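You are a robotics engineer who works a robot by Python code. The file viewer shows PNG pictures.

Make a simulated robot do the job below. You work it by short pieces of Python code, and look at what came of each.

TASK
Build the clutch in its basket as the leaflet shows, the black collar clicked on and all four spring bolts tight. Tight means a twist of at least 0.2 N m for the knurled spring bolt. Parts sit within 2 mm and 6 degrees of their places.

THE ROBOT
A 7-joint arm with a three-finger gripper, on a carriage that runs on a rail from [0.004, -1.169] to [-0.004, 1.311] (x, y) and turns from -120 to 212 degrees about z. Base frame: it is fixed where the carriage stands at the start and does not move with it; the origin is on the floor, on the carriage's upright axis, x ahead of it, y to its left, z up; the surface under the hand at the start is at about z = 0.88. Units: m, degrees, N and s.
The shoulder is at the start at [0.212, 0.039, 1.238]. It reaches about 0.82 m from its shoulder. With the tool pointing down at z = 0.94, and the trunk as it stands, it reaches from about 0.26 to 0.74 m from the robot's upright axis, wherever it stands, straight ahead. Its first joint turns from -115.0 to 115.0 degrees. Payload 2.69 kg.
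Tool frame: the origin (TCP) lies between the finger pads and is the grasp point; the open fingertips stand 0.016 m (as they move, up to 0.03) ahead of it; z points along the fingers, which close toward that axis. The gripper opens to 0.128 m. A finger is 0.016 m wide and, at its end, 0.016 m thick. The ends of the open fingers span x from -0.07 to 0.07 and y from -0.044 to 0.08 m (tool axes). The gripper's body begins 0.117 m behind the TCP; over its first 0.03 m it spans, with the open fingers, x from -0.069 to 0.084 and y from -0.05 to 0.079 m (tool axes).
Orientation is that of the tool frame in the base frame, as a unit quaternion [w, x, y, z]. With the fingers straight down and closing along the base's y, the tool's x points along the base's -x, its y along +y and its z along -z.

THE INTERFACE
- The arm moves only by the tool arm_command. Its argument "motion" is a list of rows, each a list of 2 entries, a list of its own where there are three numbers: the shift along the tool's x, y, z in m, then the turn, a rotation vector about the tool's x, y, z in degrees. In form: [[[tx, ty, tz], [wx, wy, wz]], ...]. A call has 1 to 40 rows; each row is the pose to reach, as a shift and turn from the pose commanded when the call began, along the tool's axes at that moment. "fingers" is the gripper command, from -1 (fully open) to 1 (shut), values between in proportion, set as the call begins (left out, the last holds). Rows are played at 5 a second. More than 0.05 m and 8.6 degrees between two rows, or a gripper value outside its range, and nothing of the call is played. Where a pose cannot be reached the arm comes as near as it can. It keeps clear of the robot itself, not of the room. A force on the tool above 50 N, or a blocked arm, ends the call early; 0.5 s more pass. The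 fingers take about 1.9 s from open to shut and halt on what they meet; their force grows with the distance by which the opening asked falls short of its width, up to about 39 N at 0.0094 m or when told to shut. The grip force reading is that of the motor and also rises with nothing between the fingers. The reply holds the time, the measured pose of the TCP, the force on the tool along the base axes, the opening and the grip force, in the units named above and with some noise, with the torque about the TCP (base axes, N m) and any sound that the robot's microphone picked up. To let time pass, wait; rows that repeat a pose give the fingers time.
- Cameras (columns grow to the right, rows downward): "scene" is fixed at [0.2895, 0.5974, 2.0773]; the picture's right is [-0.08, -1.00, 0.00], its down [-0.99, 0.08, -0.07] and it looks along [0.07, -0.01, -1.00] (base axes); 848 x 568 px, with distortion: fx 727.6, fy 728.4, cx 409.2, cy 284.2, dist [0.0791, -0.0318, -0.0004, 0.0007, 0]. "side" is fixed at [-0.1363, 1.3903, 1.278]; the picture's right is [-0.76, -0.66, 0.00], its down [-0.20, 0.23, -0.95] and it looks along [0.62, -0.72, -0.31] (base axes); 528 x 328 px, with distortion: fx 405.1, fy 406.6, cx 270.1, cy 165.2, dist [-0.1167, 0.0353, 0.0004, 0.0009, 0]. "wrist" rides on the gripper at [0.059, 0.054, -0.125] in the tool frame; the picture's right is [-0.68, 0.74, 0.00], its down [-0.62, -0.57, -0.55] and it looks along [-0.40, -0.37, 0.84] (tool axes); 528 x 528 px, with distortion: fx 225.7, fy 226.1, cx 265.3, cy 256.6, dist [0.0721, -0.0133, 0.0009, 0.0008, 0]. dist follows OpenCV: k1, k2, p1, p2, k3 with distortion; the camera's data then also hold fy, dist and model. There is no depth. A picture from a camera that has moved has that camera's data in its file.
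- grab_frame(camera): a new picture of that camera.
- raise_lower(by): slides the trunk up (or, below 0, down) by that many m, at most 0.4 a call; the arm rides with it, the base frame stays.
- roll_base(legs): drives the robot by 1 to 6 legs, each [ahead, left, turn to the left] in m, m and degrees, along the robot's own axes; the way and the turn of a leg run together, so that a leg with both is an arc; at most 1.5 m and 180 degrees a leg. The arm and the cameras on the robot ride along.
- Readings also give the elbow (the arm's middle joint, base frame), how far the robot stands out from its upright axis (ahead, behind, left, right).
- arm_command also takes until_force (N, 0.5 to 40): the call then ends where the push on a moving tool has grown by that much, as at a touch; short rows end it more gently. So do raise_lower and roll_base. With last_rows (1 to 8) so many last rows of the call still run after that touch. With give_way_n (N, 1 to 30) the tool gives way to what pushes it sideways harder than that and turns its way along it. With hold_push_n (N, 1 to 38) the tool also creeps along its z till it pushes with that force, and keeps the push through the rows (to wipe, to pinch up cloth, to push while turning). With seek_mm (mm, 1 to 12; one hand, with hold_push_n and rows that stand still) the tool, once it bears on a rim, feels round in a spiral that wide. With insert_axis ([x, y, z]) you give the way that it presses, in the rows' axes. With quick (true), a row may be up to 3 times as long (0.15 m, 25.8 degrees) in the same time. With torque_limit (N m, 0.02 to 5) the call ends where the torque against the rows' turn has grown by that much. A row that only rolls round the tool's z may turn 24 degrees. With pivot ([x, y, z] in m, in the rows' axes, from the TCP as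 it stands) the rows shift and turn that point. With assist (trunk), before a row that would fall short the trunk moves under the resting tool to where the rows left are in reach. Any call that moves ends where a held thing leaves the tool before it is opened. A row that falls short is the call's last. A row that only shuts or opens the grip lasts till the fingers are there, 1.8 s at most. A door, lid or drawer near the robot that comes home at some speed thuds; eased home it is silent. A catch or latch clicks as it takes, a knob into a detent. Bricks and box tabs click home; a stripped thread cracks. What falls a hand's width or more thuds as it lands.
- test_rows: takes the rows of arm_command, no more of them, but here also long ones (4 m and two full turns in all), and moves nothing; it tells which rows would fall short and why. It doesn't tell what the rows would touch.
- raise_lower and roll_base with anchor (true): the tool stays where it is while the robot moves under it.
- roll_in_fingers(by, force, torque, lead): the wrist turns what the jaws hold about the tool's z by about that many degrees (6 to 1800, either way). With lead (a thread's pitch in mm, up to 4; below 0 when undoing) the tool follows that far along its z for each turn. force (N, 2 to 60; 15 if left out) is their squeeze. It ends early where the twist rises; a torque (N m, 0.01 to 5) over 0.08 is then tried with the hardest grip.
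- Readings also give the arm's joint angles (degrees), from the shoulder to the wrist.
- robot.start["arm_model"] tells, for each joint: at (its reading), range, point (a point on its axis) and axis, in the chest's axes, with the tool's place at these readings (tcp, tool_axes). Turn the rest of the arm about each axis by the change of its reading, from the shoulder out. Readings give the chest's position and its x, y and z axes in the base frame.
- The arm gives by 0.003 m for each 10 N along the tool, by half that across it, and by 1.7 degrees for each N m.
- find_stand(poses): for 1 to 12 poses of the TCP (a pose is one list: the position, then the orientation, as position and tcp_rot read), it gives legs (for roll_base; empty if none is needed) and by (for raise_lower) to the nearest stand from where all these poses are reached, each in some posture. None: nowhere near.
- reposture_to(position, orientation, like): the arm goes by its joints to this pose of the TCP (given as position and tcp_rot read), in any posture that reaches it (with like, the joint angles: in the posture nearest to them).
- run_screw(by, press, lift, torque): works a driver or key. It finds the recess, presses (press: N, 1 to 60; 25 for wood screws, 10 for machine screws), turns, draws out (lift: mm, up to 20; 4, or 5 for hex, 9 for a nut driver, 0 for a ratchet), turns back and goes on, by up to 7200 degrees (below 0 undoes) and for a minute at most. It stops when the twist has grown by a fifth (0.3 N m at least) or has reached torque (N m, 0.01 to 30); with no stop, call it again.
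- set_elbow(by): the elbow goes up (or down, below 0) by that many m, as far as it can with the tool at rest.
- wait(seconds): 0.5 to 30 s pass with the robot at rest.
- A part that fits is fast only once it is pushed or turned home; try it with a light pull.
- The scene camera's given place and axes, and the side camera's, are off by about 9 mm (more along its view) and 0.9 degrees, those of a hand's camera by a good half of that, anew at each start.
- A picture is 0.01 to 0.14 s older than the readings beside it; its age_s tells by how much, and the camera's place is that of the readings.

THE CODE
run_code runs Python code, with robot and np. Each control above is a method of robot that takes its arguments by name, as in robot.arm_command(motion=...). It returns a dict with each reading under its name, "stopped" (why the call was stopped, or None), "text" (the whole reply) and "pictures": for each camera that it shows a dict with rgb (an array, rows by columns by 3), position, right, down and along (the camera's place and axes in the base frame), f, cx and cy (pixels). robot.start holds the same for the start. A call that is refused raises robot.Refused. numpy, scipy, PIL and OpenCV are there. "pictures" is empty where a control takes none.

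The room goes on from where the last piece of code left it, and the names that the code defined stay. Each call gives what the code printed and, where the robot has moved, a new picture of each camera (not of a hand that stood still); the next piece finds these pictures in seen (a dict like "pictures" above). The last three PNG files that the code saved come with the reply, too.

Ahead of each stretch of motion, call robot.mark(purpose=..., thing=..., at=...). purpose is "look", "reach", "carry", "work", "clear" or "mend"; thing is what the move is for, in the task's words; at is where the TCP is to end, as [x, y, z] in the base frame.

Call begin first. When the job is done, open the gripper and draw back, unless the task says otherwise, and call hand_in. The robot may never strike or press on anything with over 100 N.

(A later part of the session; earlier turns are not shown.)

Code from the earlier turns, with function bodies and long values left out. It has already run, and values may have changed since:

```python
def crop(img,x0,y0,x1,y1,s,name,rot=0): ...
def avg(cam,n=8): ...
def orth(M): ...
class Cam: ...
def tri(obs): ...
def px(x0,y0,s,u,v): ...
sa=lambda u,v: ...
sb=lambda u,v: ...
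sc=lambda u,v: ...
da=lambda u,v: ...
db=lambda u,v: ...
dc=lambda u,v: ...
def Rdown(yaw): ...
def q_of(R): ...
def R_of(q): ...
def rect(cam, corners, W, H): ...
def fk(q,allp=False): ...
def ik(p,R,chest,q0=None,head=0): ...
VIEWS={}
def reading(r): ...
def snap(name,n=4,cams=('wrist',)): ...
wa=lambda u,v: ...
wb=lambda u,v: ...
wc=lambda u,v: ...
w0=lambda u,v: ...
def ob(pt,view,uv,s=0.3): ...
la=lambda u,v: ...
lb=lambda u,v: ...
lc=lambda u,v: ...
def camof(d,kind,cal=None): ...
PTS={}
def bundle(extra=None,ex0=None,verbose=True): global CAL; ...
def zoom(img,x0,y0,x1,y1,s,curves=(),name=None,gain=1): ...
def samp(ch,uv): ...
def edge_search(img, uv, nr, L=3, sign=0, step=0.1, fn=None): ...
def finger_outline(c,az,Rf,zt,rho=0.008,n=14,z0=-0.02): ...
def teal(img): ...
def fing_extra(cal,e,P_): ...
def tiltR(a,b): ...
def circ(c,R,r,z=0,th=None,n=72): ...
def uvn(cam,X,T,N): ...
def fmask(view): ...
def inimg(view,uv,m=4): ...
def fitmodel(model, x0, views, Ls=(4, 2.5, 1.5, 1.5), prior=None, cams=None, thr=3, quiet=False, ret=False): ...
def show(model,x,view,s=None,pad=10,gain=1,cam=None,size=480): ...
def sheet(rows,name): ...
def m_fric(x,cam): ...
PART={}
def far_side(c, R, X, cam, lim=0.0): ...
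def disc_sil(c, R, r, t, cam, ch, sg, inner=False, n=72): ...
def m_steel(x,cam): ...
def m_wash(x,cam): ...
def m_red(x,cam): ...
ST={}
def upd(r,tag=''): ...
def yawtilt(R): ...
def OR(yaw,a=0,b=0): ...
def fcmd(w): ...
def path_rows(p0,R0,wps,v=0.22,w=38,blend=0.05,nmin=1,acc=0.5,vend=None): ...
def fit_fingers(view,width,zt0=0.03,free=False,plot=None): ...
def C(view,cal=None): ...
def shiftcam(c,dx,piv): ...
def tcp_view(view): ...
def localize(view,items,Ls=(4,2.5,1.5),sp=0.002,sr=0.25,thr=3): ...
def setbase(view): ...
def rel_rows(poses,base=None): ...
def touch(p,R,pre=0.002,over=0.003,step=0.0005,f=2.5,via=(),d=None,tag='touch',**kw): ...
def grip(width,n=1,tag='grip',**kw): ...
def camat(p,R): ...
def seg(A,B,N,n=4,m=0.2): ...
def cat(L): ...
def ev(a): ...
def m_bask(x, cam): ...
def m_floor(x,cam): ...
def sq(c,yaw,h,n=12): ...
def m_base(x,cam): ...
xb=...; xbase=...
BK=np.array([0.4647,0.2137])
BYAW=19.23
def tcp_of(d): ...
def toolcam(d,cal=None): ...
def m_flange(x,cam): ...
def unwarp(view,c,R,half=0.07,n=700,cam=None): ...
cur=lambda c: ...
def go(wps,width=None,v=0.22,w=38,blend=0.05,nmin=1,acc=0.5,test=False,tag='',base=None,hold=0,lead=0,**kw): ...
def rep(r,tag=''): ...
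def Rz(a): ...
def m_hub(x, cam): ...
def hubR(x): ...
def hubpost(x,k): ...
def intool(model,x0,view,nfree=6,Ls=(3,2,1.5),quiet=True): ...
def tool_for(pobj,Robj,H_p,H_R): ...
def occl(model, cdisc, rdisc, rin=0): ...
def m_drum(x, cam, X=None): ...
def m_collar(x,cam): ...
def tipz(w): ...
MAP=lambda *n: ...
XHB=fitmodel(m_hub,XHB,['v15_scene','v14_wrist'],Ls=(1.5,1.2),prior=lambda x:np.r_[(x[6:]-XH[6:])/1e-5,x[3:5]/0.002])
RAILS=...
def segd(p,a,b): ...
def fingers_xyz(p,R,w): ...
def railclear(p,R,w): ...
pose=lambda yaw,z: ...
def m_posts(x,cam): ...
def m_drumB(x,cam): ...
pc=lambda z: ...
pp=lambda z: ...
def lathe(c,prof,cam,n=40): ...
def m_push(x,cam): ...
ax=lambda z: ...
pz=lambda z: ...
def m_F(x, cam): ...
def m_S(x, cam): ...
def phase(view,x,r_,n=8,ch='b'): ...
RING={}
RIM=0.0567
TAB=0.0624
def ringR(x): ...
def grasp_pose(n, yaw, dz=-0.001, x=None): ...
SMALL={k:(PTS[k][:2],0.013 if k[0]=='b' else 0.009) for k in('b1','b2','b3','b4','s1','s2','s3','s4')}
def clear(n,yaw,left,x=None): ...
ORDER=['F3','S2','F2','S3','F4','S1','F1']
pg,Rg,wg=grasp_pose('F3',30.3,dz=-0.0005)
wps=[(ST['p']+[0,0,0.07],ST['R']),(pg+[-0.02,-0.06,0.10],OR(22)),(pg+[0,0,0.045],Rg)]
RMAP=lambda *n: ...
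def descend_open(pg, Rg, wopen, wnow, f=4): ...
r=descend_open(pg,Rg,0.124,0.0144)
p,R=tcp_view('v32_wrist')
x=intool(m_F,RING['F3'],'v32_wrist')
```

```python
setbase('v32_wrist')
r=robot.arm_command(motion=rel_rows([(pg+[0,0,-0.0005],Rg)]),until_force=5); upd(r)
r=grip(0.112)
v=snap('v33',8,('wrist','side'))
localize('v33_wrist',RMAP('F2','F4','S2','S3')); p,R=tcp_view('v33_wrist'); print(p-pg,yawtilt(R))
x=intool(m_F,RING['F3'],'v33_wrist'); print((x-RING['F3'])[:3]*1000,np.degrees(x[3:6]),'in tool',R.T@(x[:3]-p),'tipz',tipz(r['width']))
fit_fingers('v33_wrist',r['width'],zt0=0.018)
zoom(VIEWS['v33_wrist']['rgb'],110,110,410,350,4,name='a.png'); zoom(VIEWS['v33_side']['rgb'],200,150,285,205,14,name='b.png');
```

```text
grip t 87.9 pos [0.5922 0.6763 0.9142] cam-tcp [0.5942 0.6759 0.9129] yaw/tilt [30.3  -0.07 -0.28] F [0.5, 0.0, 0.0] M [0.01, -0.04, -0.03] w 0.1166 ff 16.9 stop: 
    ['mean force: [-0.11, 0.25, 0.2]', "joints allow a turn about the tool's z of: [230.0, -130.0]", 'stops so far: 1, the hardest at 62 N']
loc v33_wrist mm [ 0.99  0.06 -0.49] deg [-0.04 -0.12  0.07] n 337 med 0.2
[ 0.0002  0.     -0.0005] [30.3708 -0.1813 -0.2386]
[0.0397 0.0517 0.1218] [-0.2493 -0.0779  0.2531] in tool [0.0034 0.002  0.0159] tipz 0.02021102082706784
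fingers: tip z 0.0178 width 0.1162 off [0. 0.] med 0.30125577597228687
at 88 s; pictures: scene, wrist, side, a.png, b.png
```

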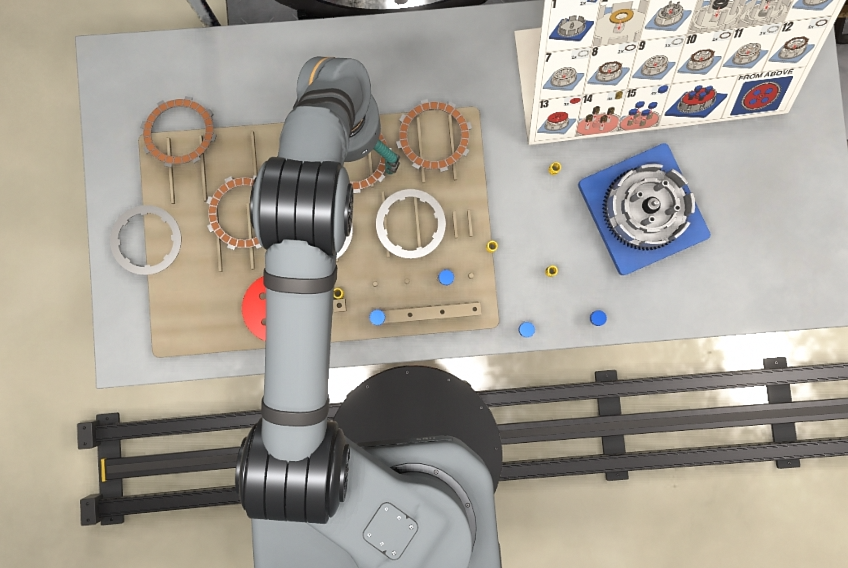

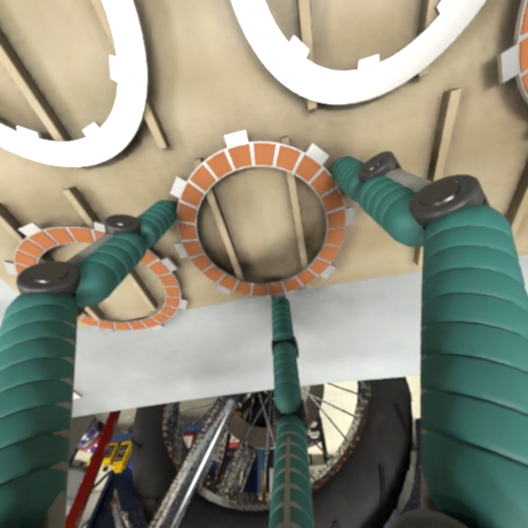

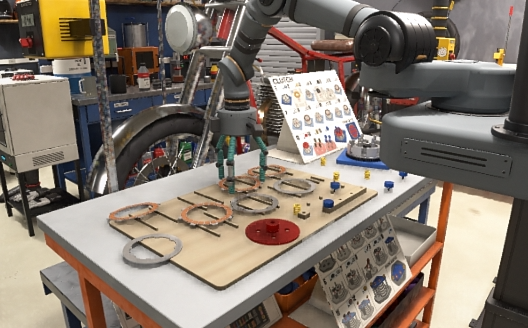

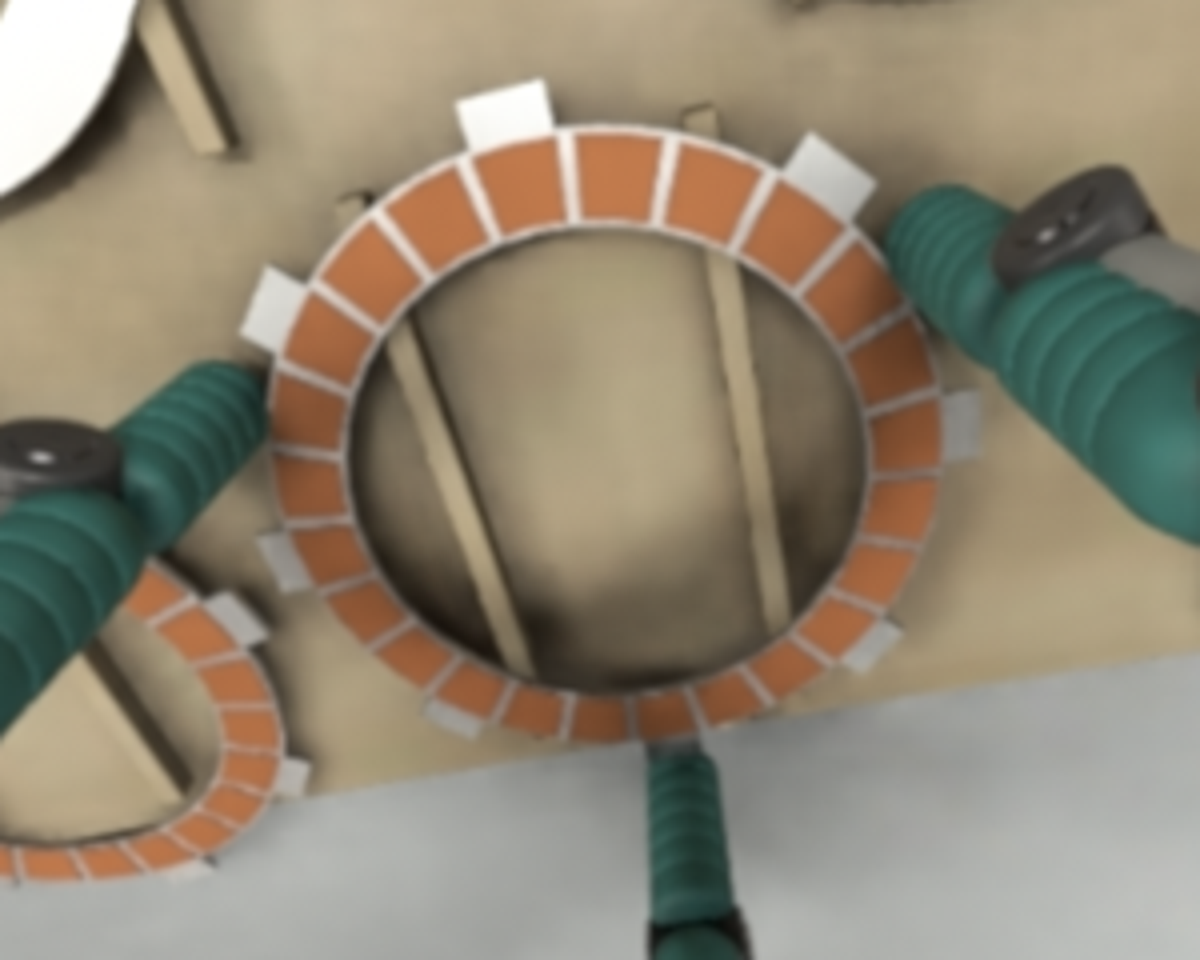

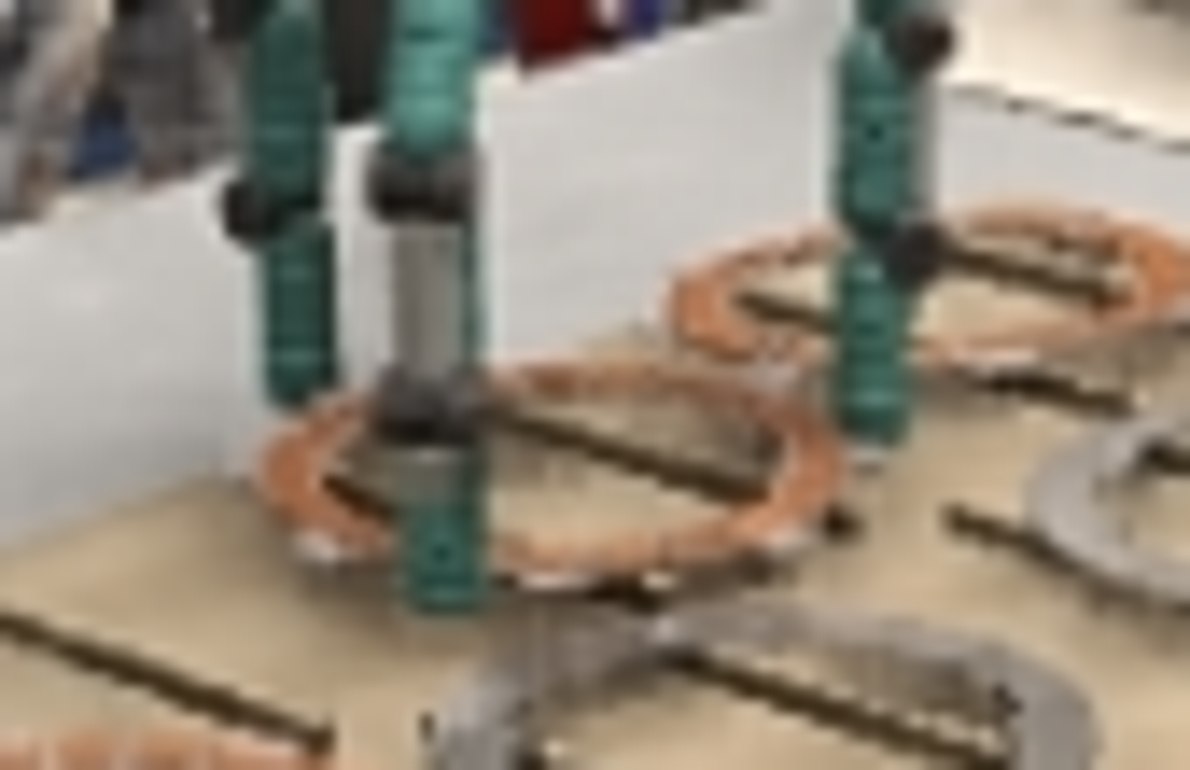

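```python
HOLD={}
def sethold(x,view):
    p,R=tcp_view(view); HOLD.update(p=R.T@(x[:3]-p),R=R.T@ringR(x),x=x.copy())
def place_pose(z,ph,c=None): return tool_for(np.r_[BK if c is None else c,z],Rz(np.radians(ph)),HOLD['p'],HOLD['R'])
WALL=0.9336
sethold(x,'v33_wrist'); setbase('v33_wrist'); PH=BYAW-45
ztouch=WALL+tipz(r['width'])-HOLD['p'][2]; print(ztouch)
ph,Rh=place_pose(ztouch+0.010,PH); print(ph,yawtilt(Rh))
robot.mark(purpose='carry',thing='friction plate',at=place_pose(ztouch,PH)[0].tolist())
wps=[(ST['p']+[-0.005,-0.01,0.11],ST['R']),(ph+[0,0,0.07],Rh),(ph,Rh)]
r=go(wps,blend=[0.08,0.035],acc=0.35)
def look_held(name,model,ph,plot=True):
    view=name+'_wrist'; snap(name,8,('wrist',)); p,R=tcp_of(VIEWS[view]); c=p+R@HOLD['p']-[0,0,0.002]
    localize(view,[(occl(m_bask,c,0.059,0.043),xb),(occl(m_base,c,0.066),xbase),(m_posts,XHB)]); p,R=tcp_view(view)
    x0=np.r_[p+R@HOLD['p'],0,0,np.radians(ph),HOLD['x'][6:]]; x=intool(model,x0,view,quiet=False,Ls=(2.5,1.5,1.2))
    print('tcp',p,yawtilt(R),'| ring off mm',np.round((x[:2]-BK)*1000,2),'z',round(x[2],4),'tilt',np.round(np.degrees(x[3:5]),2),'phase err',round(np.degrees(x[5])-ph,2),'in tool',R.T@(x[:3]-p),'was',HOLD['p'],'tips',np.round([f[2] for f in fingers_xyz(p,R,ST['r']['width'])],4))
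    if plot:
        c=C(view); zoom(VIEWS[view]['rgb'],140,100,390,330,5,[c.proj(np.concatenate([m[0] for m in m_bask(xb,c)[2:3]]))],name='a.png')
    return x
x=look_held('v34',m_F,PH)
```

```text
0.9379499781972331
[0.4682 0.212  0.9638] [ 4.3473 -0.0094 -0.1743]
 t 91.8 pos [0.4664 0.2124 0.9688] cam-tcp [0.4682 0.212  0.9676] yaw/tilt [ 4.27 -0.11  0.33] F [0.8, -0.6, -0.2] M [0.03, 0.0, -0.03] w 0.1166 ff 16.8 stop: 
    ["joints allow a turn about the tool's z of: [270.0, -100.0]", 'stops so far: 1, the hardest at 62 N']
    err mm [-0.1  0.1  3.8] deg [-0.51 -0.1  -0.08] q [-1.5, 60.1, 63.7, 60.9, -17.8, 64.5, -80.2] rows 17
loc v34_wrist mm [ 0.72 -0.29 -1.43] deg [-0.02 -0.07  0.01] n 123 med 0.29
  med|res| [('v34_wr', 0, 67, 0.11), ('v34_wr', 1, 72, 0.1), ('v34_wr', 2, 96, 0.21), ('v34_wr', 3, 36, 0.19)]
tcp [0.4689 0.2117 0.9662] [ 4.2777 -0.174   0.3485] | ring off mm [ 0.78 -0.44] z 0.9502 tilt [-0.    0.36] phase err -0.08 in tool [0.0033 0.0019 0.016 ] was [0.0034 0.002  0.0159] tips [0.9456 0.9463 0.946 ]
at 92 s; pictures: scene, wrist, side, a.png
```

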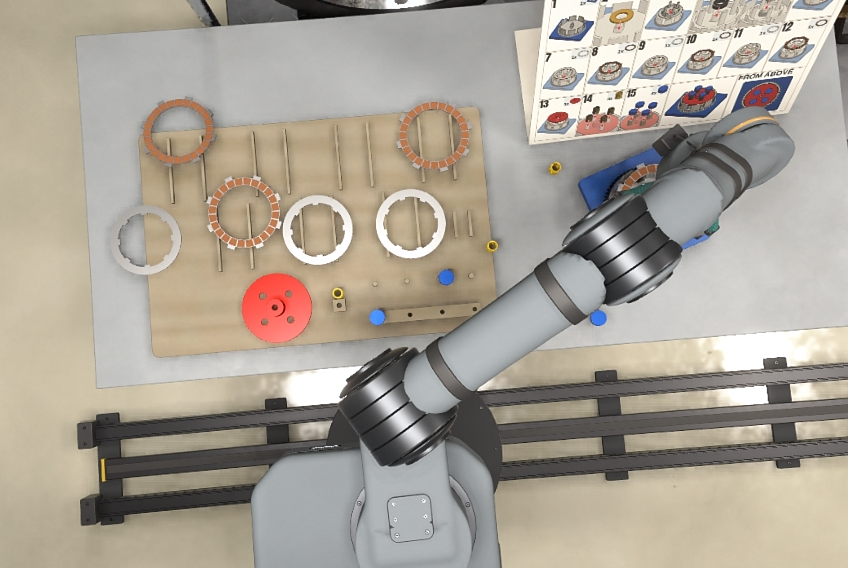

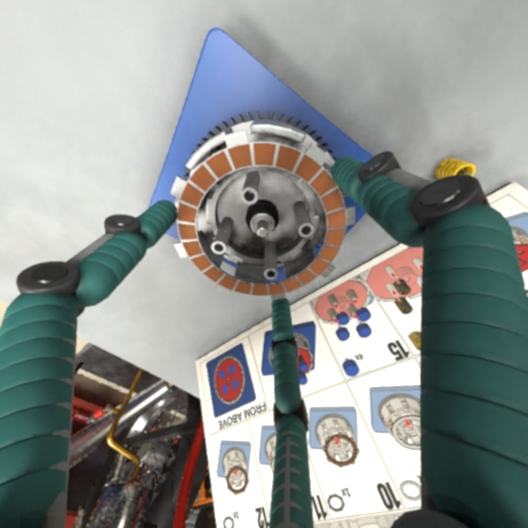

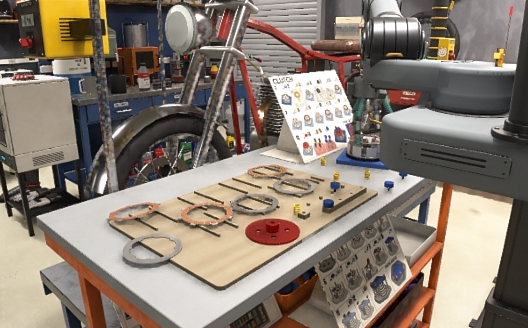

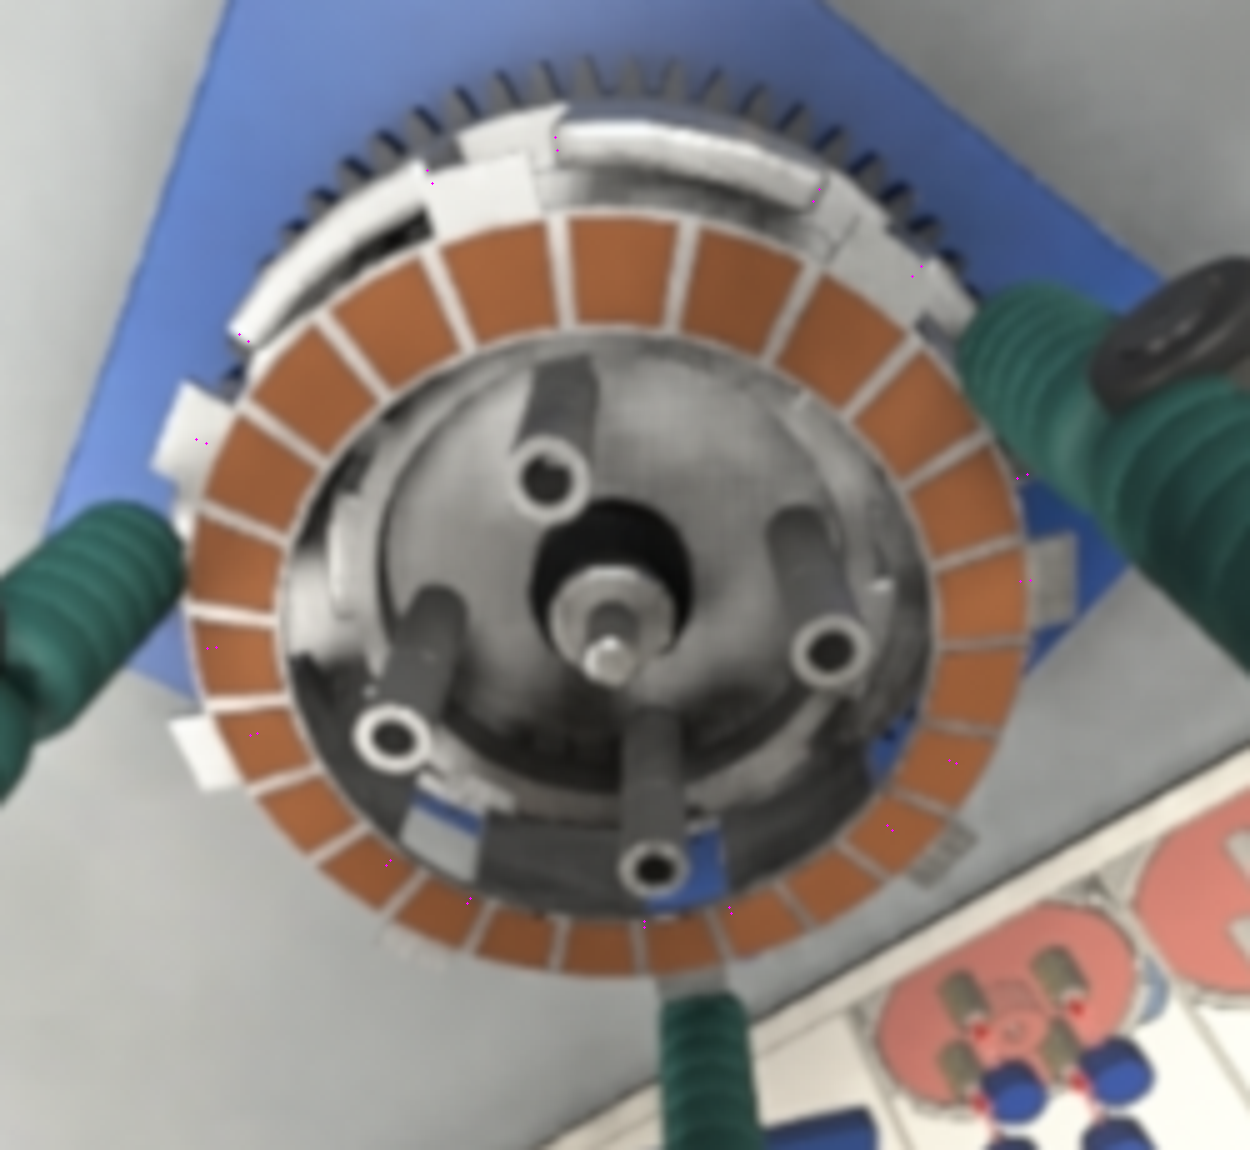

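```python
def lower_ring(x,view,ph,gap=0.0008,c=None):
    sethold(x,view); setbase(view); zt=WALL+gap+tipz(ST['r']['width'])-HOLD['p'][2]; z0=x[2]; h=z0-zt
    zs=zt+np.r_[h*0.75,h*0.45,min(h*0.22,0.003),0.0012,0.0004,0]
    r=robot.arm_command(motion=rel_rows([place_pose(z,ph,c) for z in zs]),until_force=3); upd(r); rep(r); return r
r=lower_ring(x,'v34_wrist',PH)
x=look_held('v35',m_F,PH)
```

```text
t 93.5 pos [0.467  0.2137 0.9602] cam-tcp [0.4662 0.2128 0.9594] yaw/tilt [ 4.27 -0.26 -0.18] F [0.3, 0.0, -0.3] M [0.0, 0.01, 0.0] w 0.1166 ff 16.9 stop: stopped in row 6: the force on the tool changed by as much a
    ["joints allow a turn about the tool's z of: [260.0, -100.0]", 'stops so far: 1, the hardest at 62 N']
loc v35_wrist mm [ 1.58 -0.12 -2.87] deg [0.   0.02 0.05] n 114 med 0.24
  med|res| [('v35_wr', 0, 67, 0.1), ('v35_wr', 1, 70, 0.1), ('v35_wr', 2, 95, 0.2), ('v35_wr', 3, 36, 0.26)]
tcp [0.4678 0.2127 0.9566] [ 4.3187 -0.2375 -0.1834] | ring off mm [-0.34  0.68] z 0.9406 tilt [-0.17 -0.28] phase err 0.01 in tool [0.0034 0.0019 0.0159] was [0.0033 0.0019 0.016 ] tips [0.9365 0.9365 0.936 ]
at 94 s; pictures: scene, wrist, side, a.png
```

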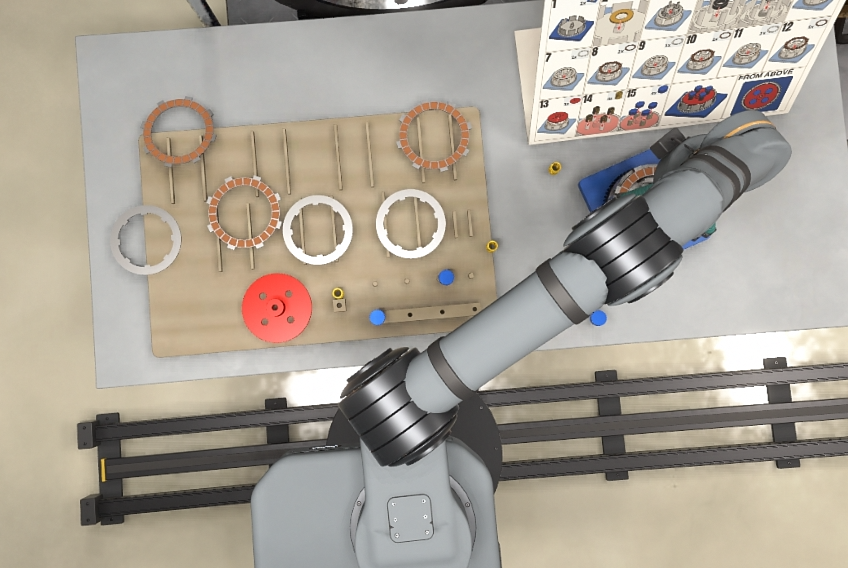

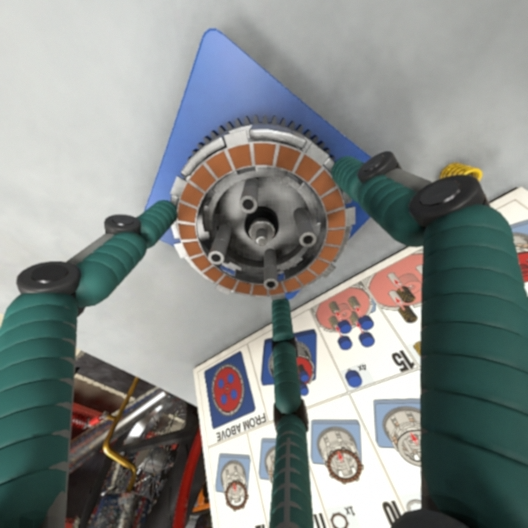

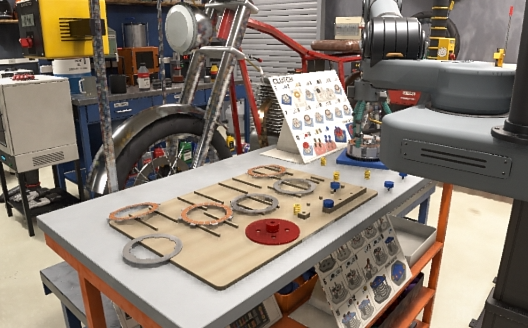

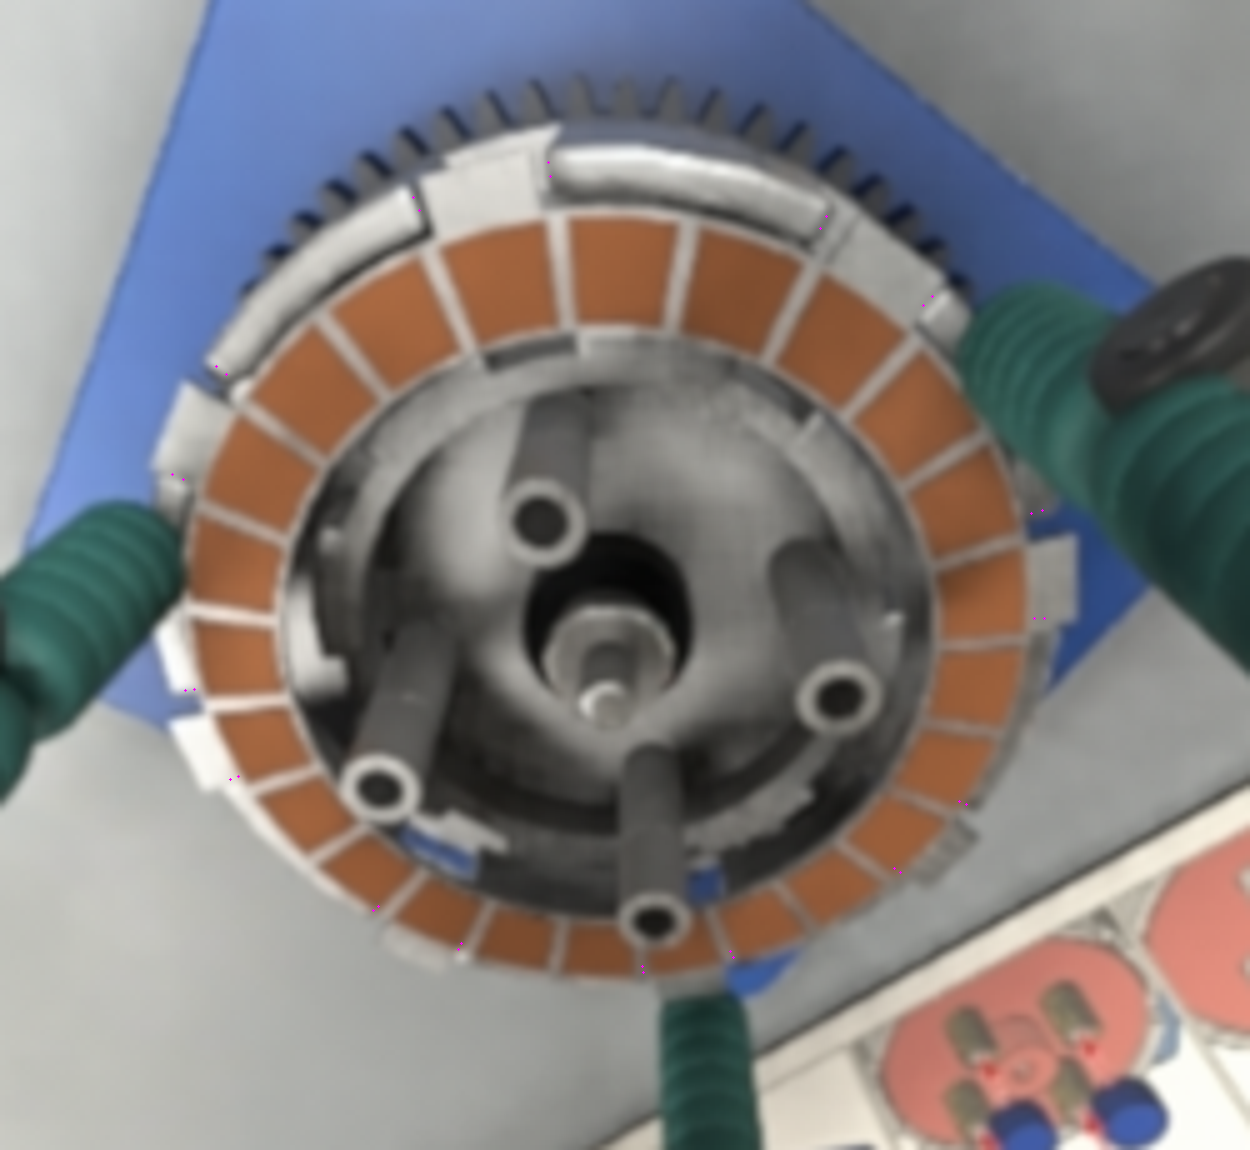

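```python
robot.mark(purpose='clear',thing='friction plate',at=ST['p'].tolist())
r=grip(0.124)
def look_in(name,model,x0,z,ph,cams=('wrist',)):
    view=name+'_wrist'; snap(name,8,cams); localize(view,[(m_bask,xb),(m_base,xbase),(m_posts,XHB)])
    def mm(x,cam):
        out=[]
        for m in model(x,cam):
            X=m[0]; ok=np.ones(len(X),bool)
            for zt,lo,hi in((WALL,0.0575,1.0),(0.928,0,0.0435)):
                t=(zt-X[:,2])/(cam.p[2]-X[:,2]); Y=X+(cam.p-X)*t[:,None]; rr=np.hypot(*(Y[:,:2]-BK).T); ok&=(t<0)|(rr<lo)|(rr>hi)
            out.append(tuple(m[:5])+(ok,))
        return out
    x=intool(mm,np.r_[BK,z,0,0,np.radians(ph),x0[6:]],view,Ls=(3,2,1.5,1.2),quiet=False)
    print('ring off mm',np.round((x[:2]-BK)*1000,2),'z',round(x[2],4),'tilt',np.round(np.degrees(x[3:5]),2),'phase err',round(np.degrees(x[5])-ph,2))
    c=C(view); zoom(VIEWS[view]['rgb'],140,100,390,330,5,[c.proj(np.concatenate([m[0][m[5]] for m in mm(x,c)[:2]]))],name='a.png'); return x
x=look_in('v36',m_F,RING['F3'],0.9147,PH)
```

```text
grip t 94.0 pos [0.4669 0.2138 0.9602] cam-tcp [0.4662 0.213  0.9593] yaw/tilt [ 4.27 -0.25 -0.18] F [-0.2, 0.3, -1.0] M [0.02, 0.0, 0.0] w 0.1237 ff 0.1 stop: 
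    ['mean force: [0.43, 0.3, -0.04]', "joints allow a turn about the tool's z of: [260.0, -100.0]", 'stops so far: 1, the hardest at 62 N']
loc v36_wrist mm [ 1.44 -0.06 -3.11] deg [-0.02 -0.01  0.11] n 236 med 0.32
  med|res| [('v36_wr', 0, 54, 0.11), ('v36_wr', 1, 30, 0.15), ('v36_wr', 2, 63, 0.19), ('v36_wr', 3, 22, 0.21)]
ring off mm [0.59 0.11] z 0.9142 tilt [-0.3   0.16] phase err 0.34
at 94 s; pictures: scene, wrist, side, a.png
```

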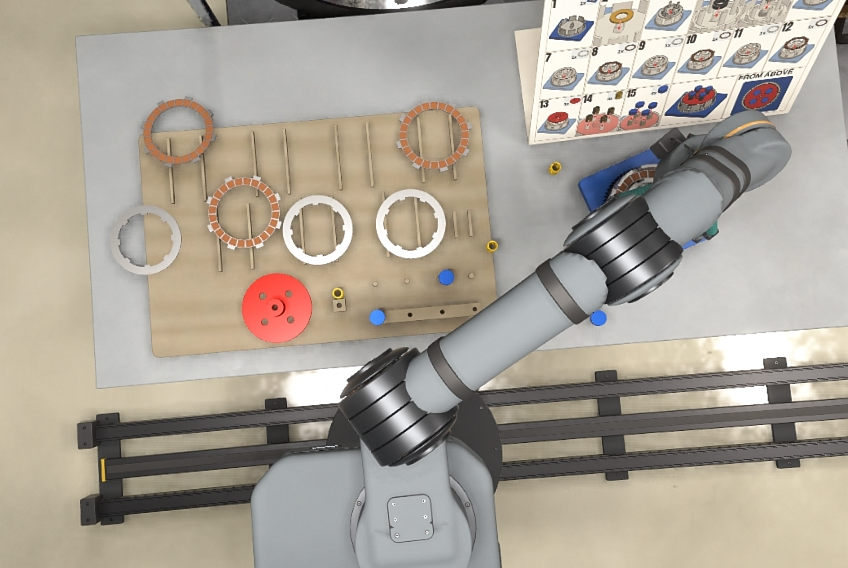

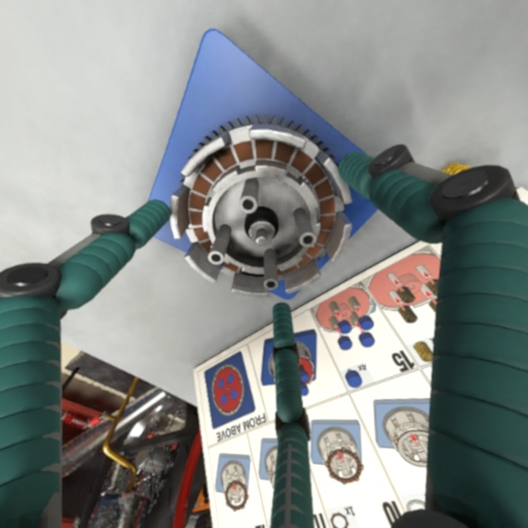

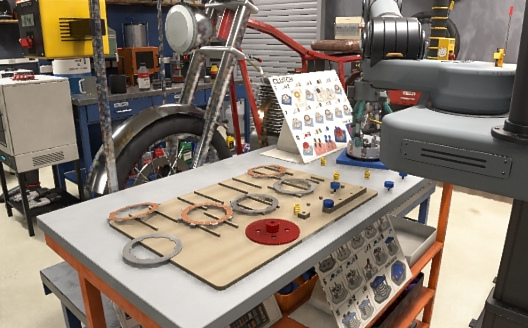

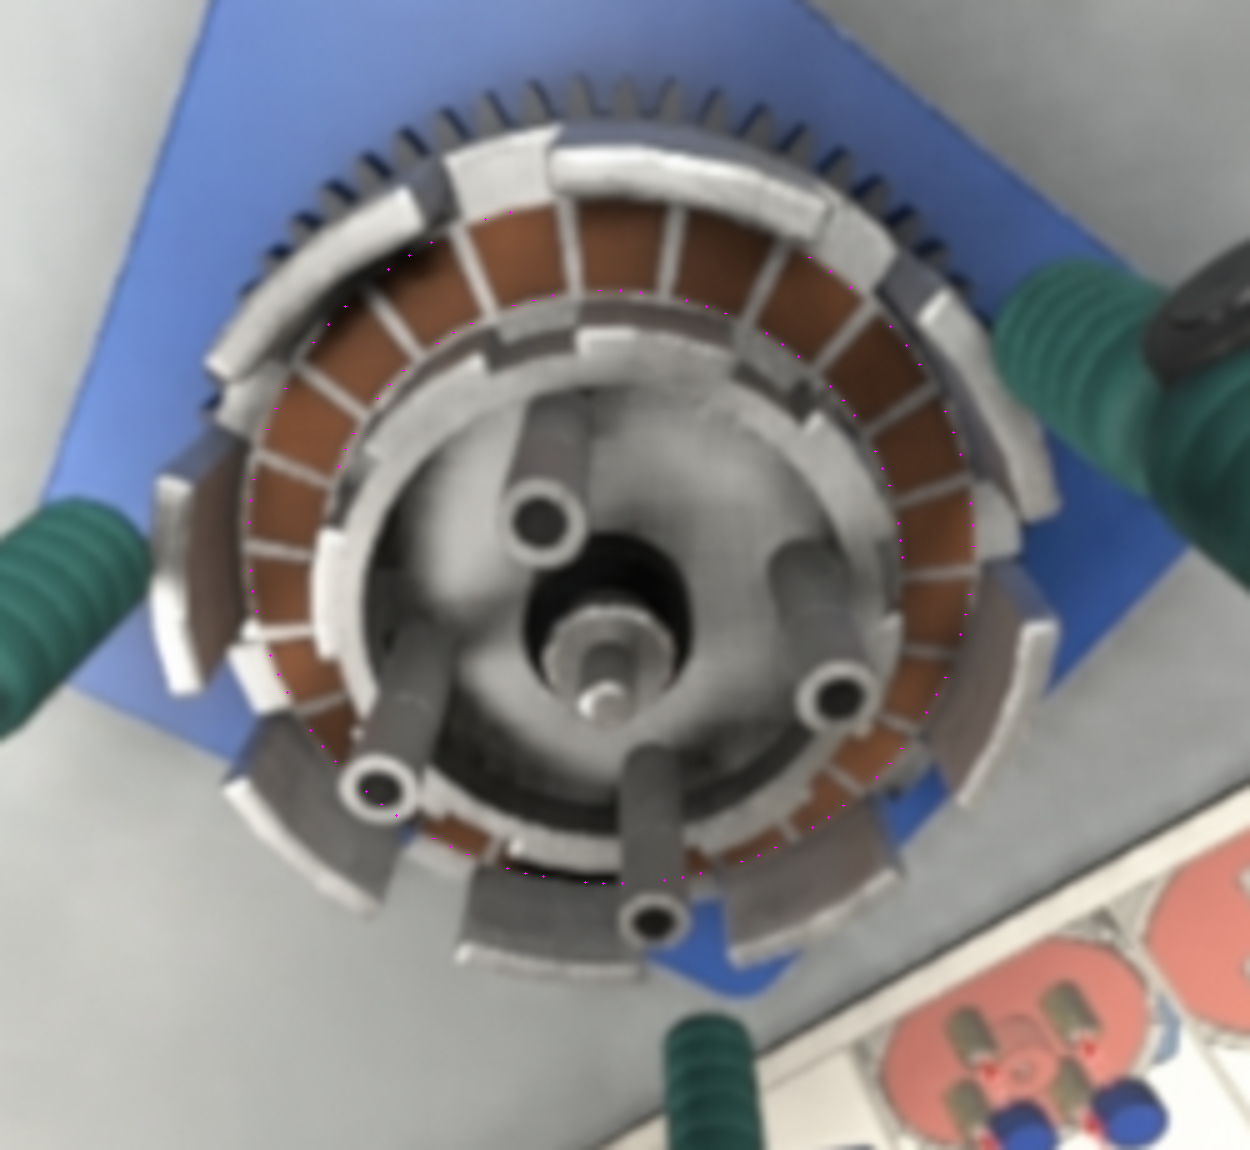

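```python
setbase('v36_wrist')
pg,Rg,wg=grasp_pose('S2',30,dz=-0.0005); print(pg,wg)
robot.mark(purpose='reach',thing='steel plate',at=pg.tolist())
wps=[(ST['p']+[0,0,0.075],ST['R']),(pg+[0,-0.02,0.10],Rg),(pg+[0,0,0.018],Rg)]
r=go(wps,width=0.120,blend=[0.03,0.06])
v=snap('v37',8,('wrist','scene'))
localize('v37_wrist',RMAP('F2','F4','S2','S3')+MAP('red')); p,R=tcp_view('v37_wrist'); print(p-pg,yawtilt(R))
x=intool(m_S,RING['S2'],'v37_wrist'); print((x-RING['S2'])[:3]*1000,np.degrees(x[3:6]))
zoom(VIEWS['v37_scene']['rgb'],600,155,700,255,8,name='b.png');
```

```text
[0.474  0.7432 0.9137] 0.1134
 t 97.8 pos [0.4735 0.7437 0.9339] cam-tcp [0.4733 0.7444 0.9332] yaw/tilt [29.9   0.14 -0.03] F [-0.1, -0.1, 0.1] M [0.02, -0.04, 0.01] w 0.12 ff 0.0 stop: 
    ["joints allow a turn about the tool's z of: [220.0, -140.0]", 'stops so far: 1, the hardest at 62 N']
    err mm [-0.7  1.2  1.5] deg [-0.05  0.23 -0.09] q [-71.0, 75.4, 50.1, 106.9, -7.2, 27.0, -40.8] rows 17
loc v37_wrist mm [ 0.27 -0.6  -1.64] deg [-0.12  0.01 -0.07] n 720 med 0.2
[-0.0004  0.0006  0.0178] [29.836   0.1594  0.0866]
[-0.0481  0.0318  0.1103] [-0.1372 -0.1365  0.3155]
at 98 s; pictures: scene, wrist, side, b.png
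```

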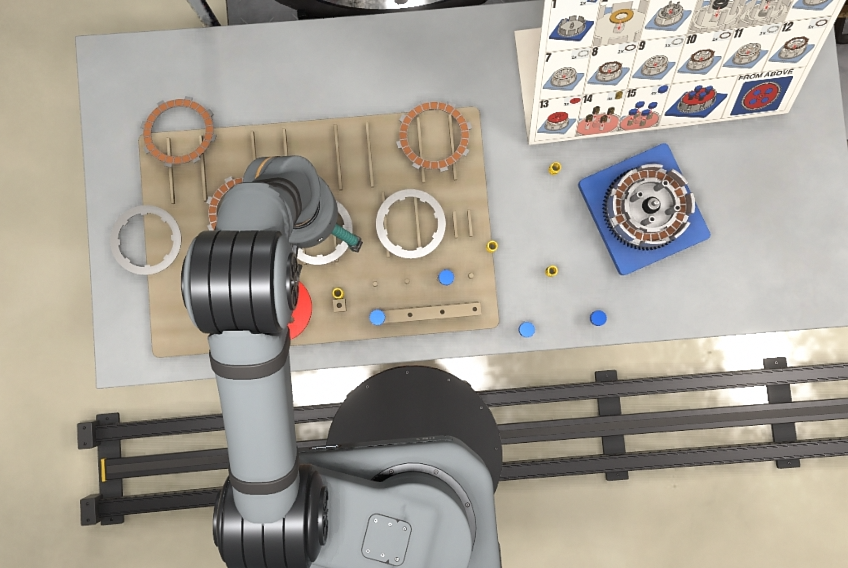

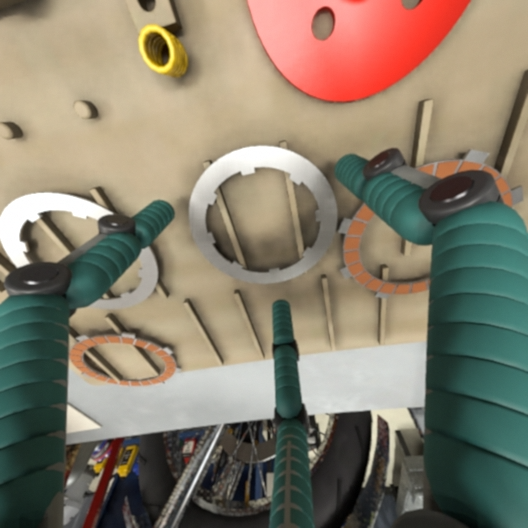

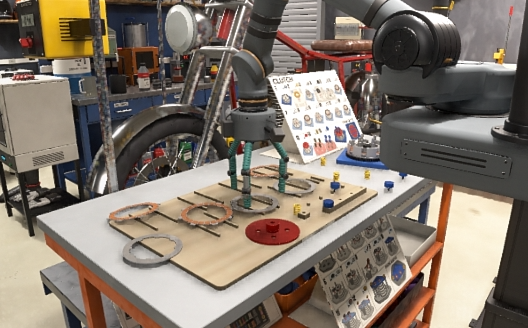

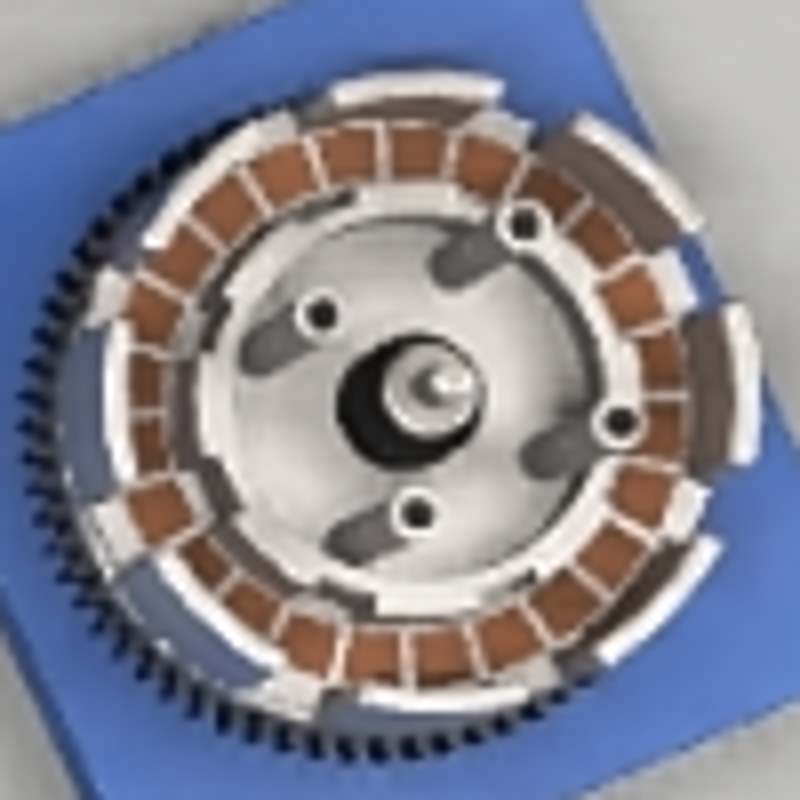

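```python
def down_to(pg,Rg,f=4):
    n=-Rg[:,2]; h=(ST['p']-pg)@n; hs=np.r_[np.linspace(h,0.004,max(int(np.ceil((h-0.004)/0.005)),1)+1)[1:],0.0015,0]
    r=robot.arm_command(motion=rel_rows([(pg+n*a,Rg) for a in hs]),until_force=f); upd(r); rep(r); return r
def check_pick(name,n,items):
    view=name+'_wrist'; snap(name,8,('wrist',)); localize(view,items); p,R=tcp_view(view)
    x=intool(m_F if n[0]=='F' else m_S,RING[n],view); it=R.T@(x[:3]-p)
    print('tcp-goal mm',np.round((p-pg)*1000,1),np.round(yawtilt(R),2),'ring moved',np.round((x-RING[n])[:3]*1000,1),np.round(np.degrees(x[3:6]),2),'in tool',it,'tips below ring top mm %.1f'%(1000*(tipz(wg)-it[2]))); return x
setbase('v37_wrist'); r=down_to(pg,Rg)
x=check_pick('v38','S2',RMAP('F2','F4','S2','S3')+MAP('red'))
p,R=tcp_view('v38_wrist'); assert abs(p[2]-pg[2])<0.0008 and np.hypot(*(p-pg)[:2])<0.002
r=grip(0.108)
x=check_pick('v39','S2',RMAP('F2','F4','S3')+MAP('red'))
zoom(VIEWS['v39_wrist']['rgb'],110,110,410,350,4,name='a.png');
```

```text
t 99.2 pos [0.4741 0.7426 0.9178] cam-tcp [0.4733 0.7424 0.9153] yaw/tilt [30.15  0.08 -0.41] F [0.3, -0.8, -0.1] M [0.02, 0.02, 0.01] w 0.12 ff 0.1 stop: 
    ["joints allow a turn about the tool's z of: [220.0, -130.0]", 'stops so far: 1, the hardest at 62 N']
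loc v38_wrist mm [ 1.17  0.05 -0.17] deg [-0.09 -0.03  0.05] n 647 med 0.21
tcp-goal mm [ 0.5 -0.8  1.4] [30.2   0.05 -0.31] ring moved [-0.1  0.   0.1] [-0.11 -0.07  0.32] in tool [0.     0.0009 0.02  ] tips below ring top mm 1.3
Traceback (most recent call last):
  File "code66", line 11, in <module>
    p,R=tcp_view('v38_wrist'); assert abs(p[2]-pg[2])<0.0008 and np.hypot(*(p-pg)[:2])<0.002
                                      ^^^^^^^^^^^^^^^^^^^^^^^^^^^^^^^^^^^^^^^^^^^^^^^^^^^^^^
AssertionError
at 99 s; pictures: scene, wrist, side
```

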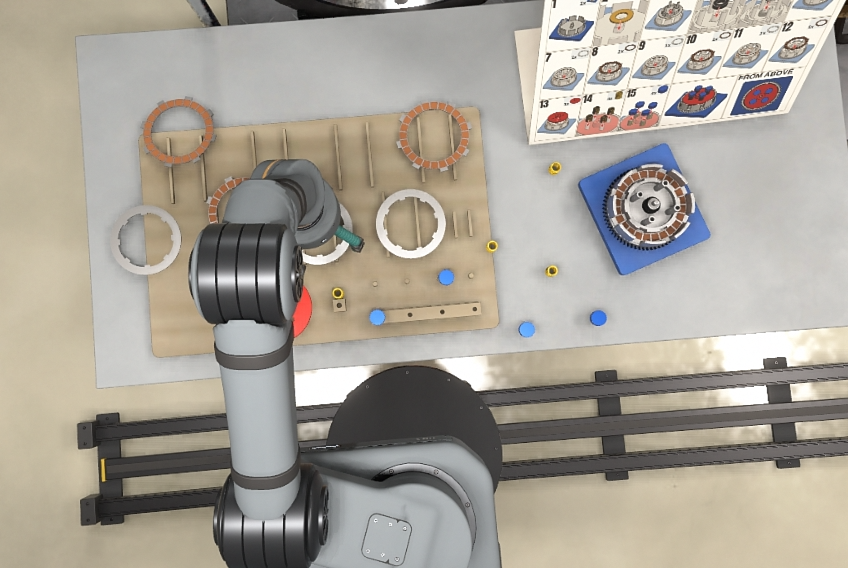

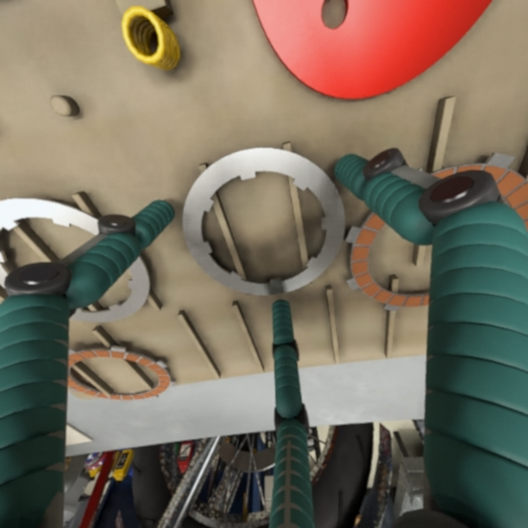

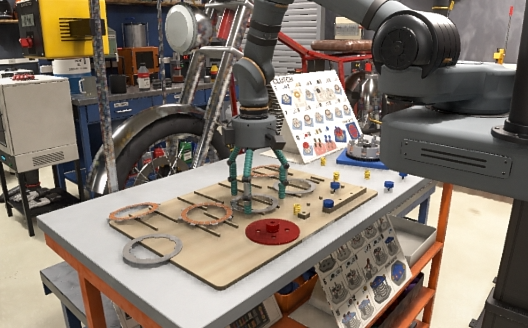

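```python
setbase('v38_wrist')
r=robot.arm_command(motion=rel_rows([(pg+[0,0,0.0002],Rg)]),until_force=5); upd(r)
x=check_pick('v39','S2',RMAP('F2','F4','S2','S3')+MAP('red'))
r=grip(0.108)
x=check_pick('v40','S2',RMAP('F2','F4','S3')+MAP('red'))
zoom(VIEWS['v40_wrist']['rgb'],110,110,410,350,4,name='a.png');
```

```text
loc v39_wrist mm [ 1.05  0.73 -1.98] deg [-0.09  0.1  -0.03] n 641 med 0.21
tcp-goal mm [-0.2  0.3  0.2] [30.17 -0.33 -0.28] ring moved [-0.   0.   0.1] [-0.08 -0.06  0.34] in tool [ 0.0001 -0.0003  0.0188] tips below ring top mm 2.4
grip t 100.6 pos [0.4726 0.7437 0.9168] cam-tcp [0.4729 0.7427 0.9162] yaw/tilt [30.18 -0.51 -0.31] F [0.1, 0.3, -0.2] M [-0.04, 0.02, 0.0] w 0.1122 ff 14.3 stop: 
    ['mean force: [-0.26, -0.15, 0.35]', "joints allow a turn about the tool's z of: [210.0, -140.0]", 'stops so far: 1, the hardest at 62 N']
loc v40_wrist mm [ 0.93  0.78 -2.01] deg [-0.12 -0.01 -0.01] n 452 med 0.2
tcp-goal mm [-0.2  0.3  0.5] [30.17 -0.52 -0.2 ] ring moved [-0.3  0.3  0.1] [-0.12 -0.08  0.28] in tool [0.0002 0.0001 0.0191] tips below ring top mm 2.1
at 101 s; pictures: scene, wrist, side, a.png
```

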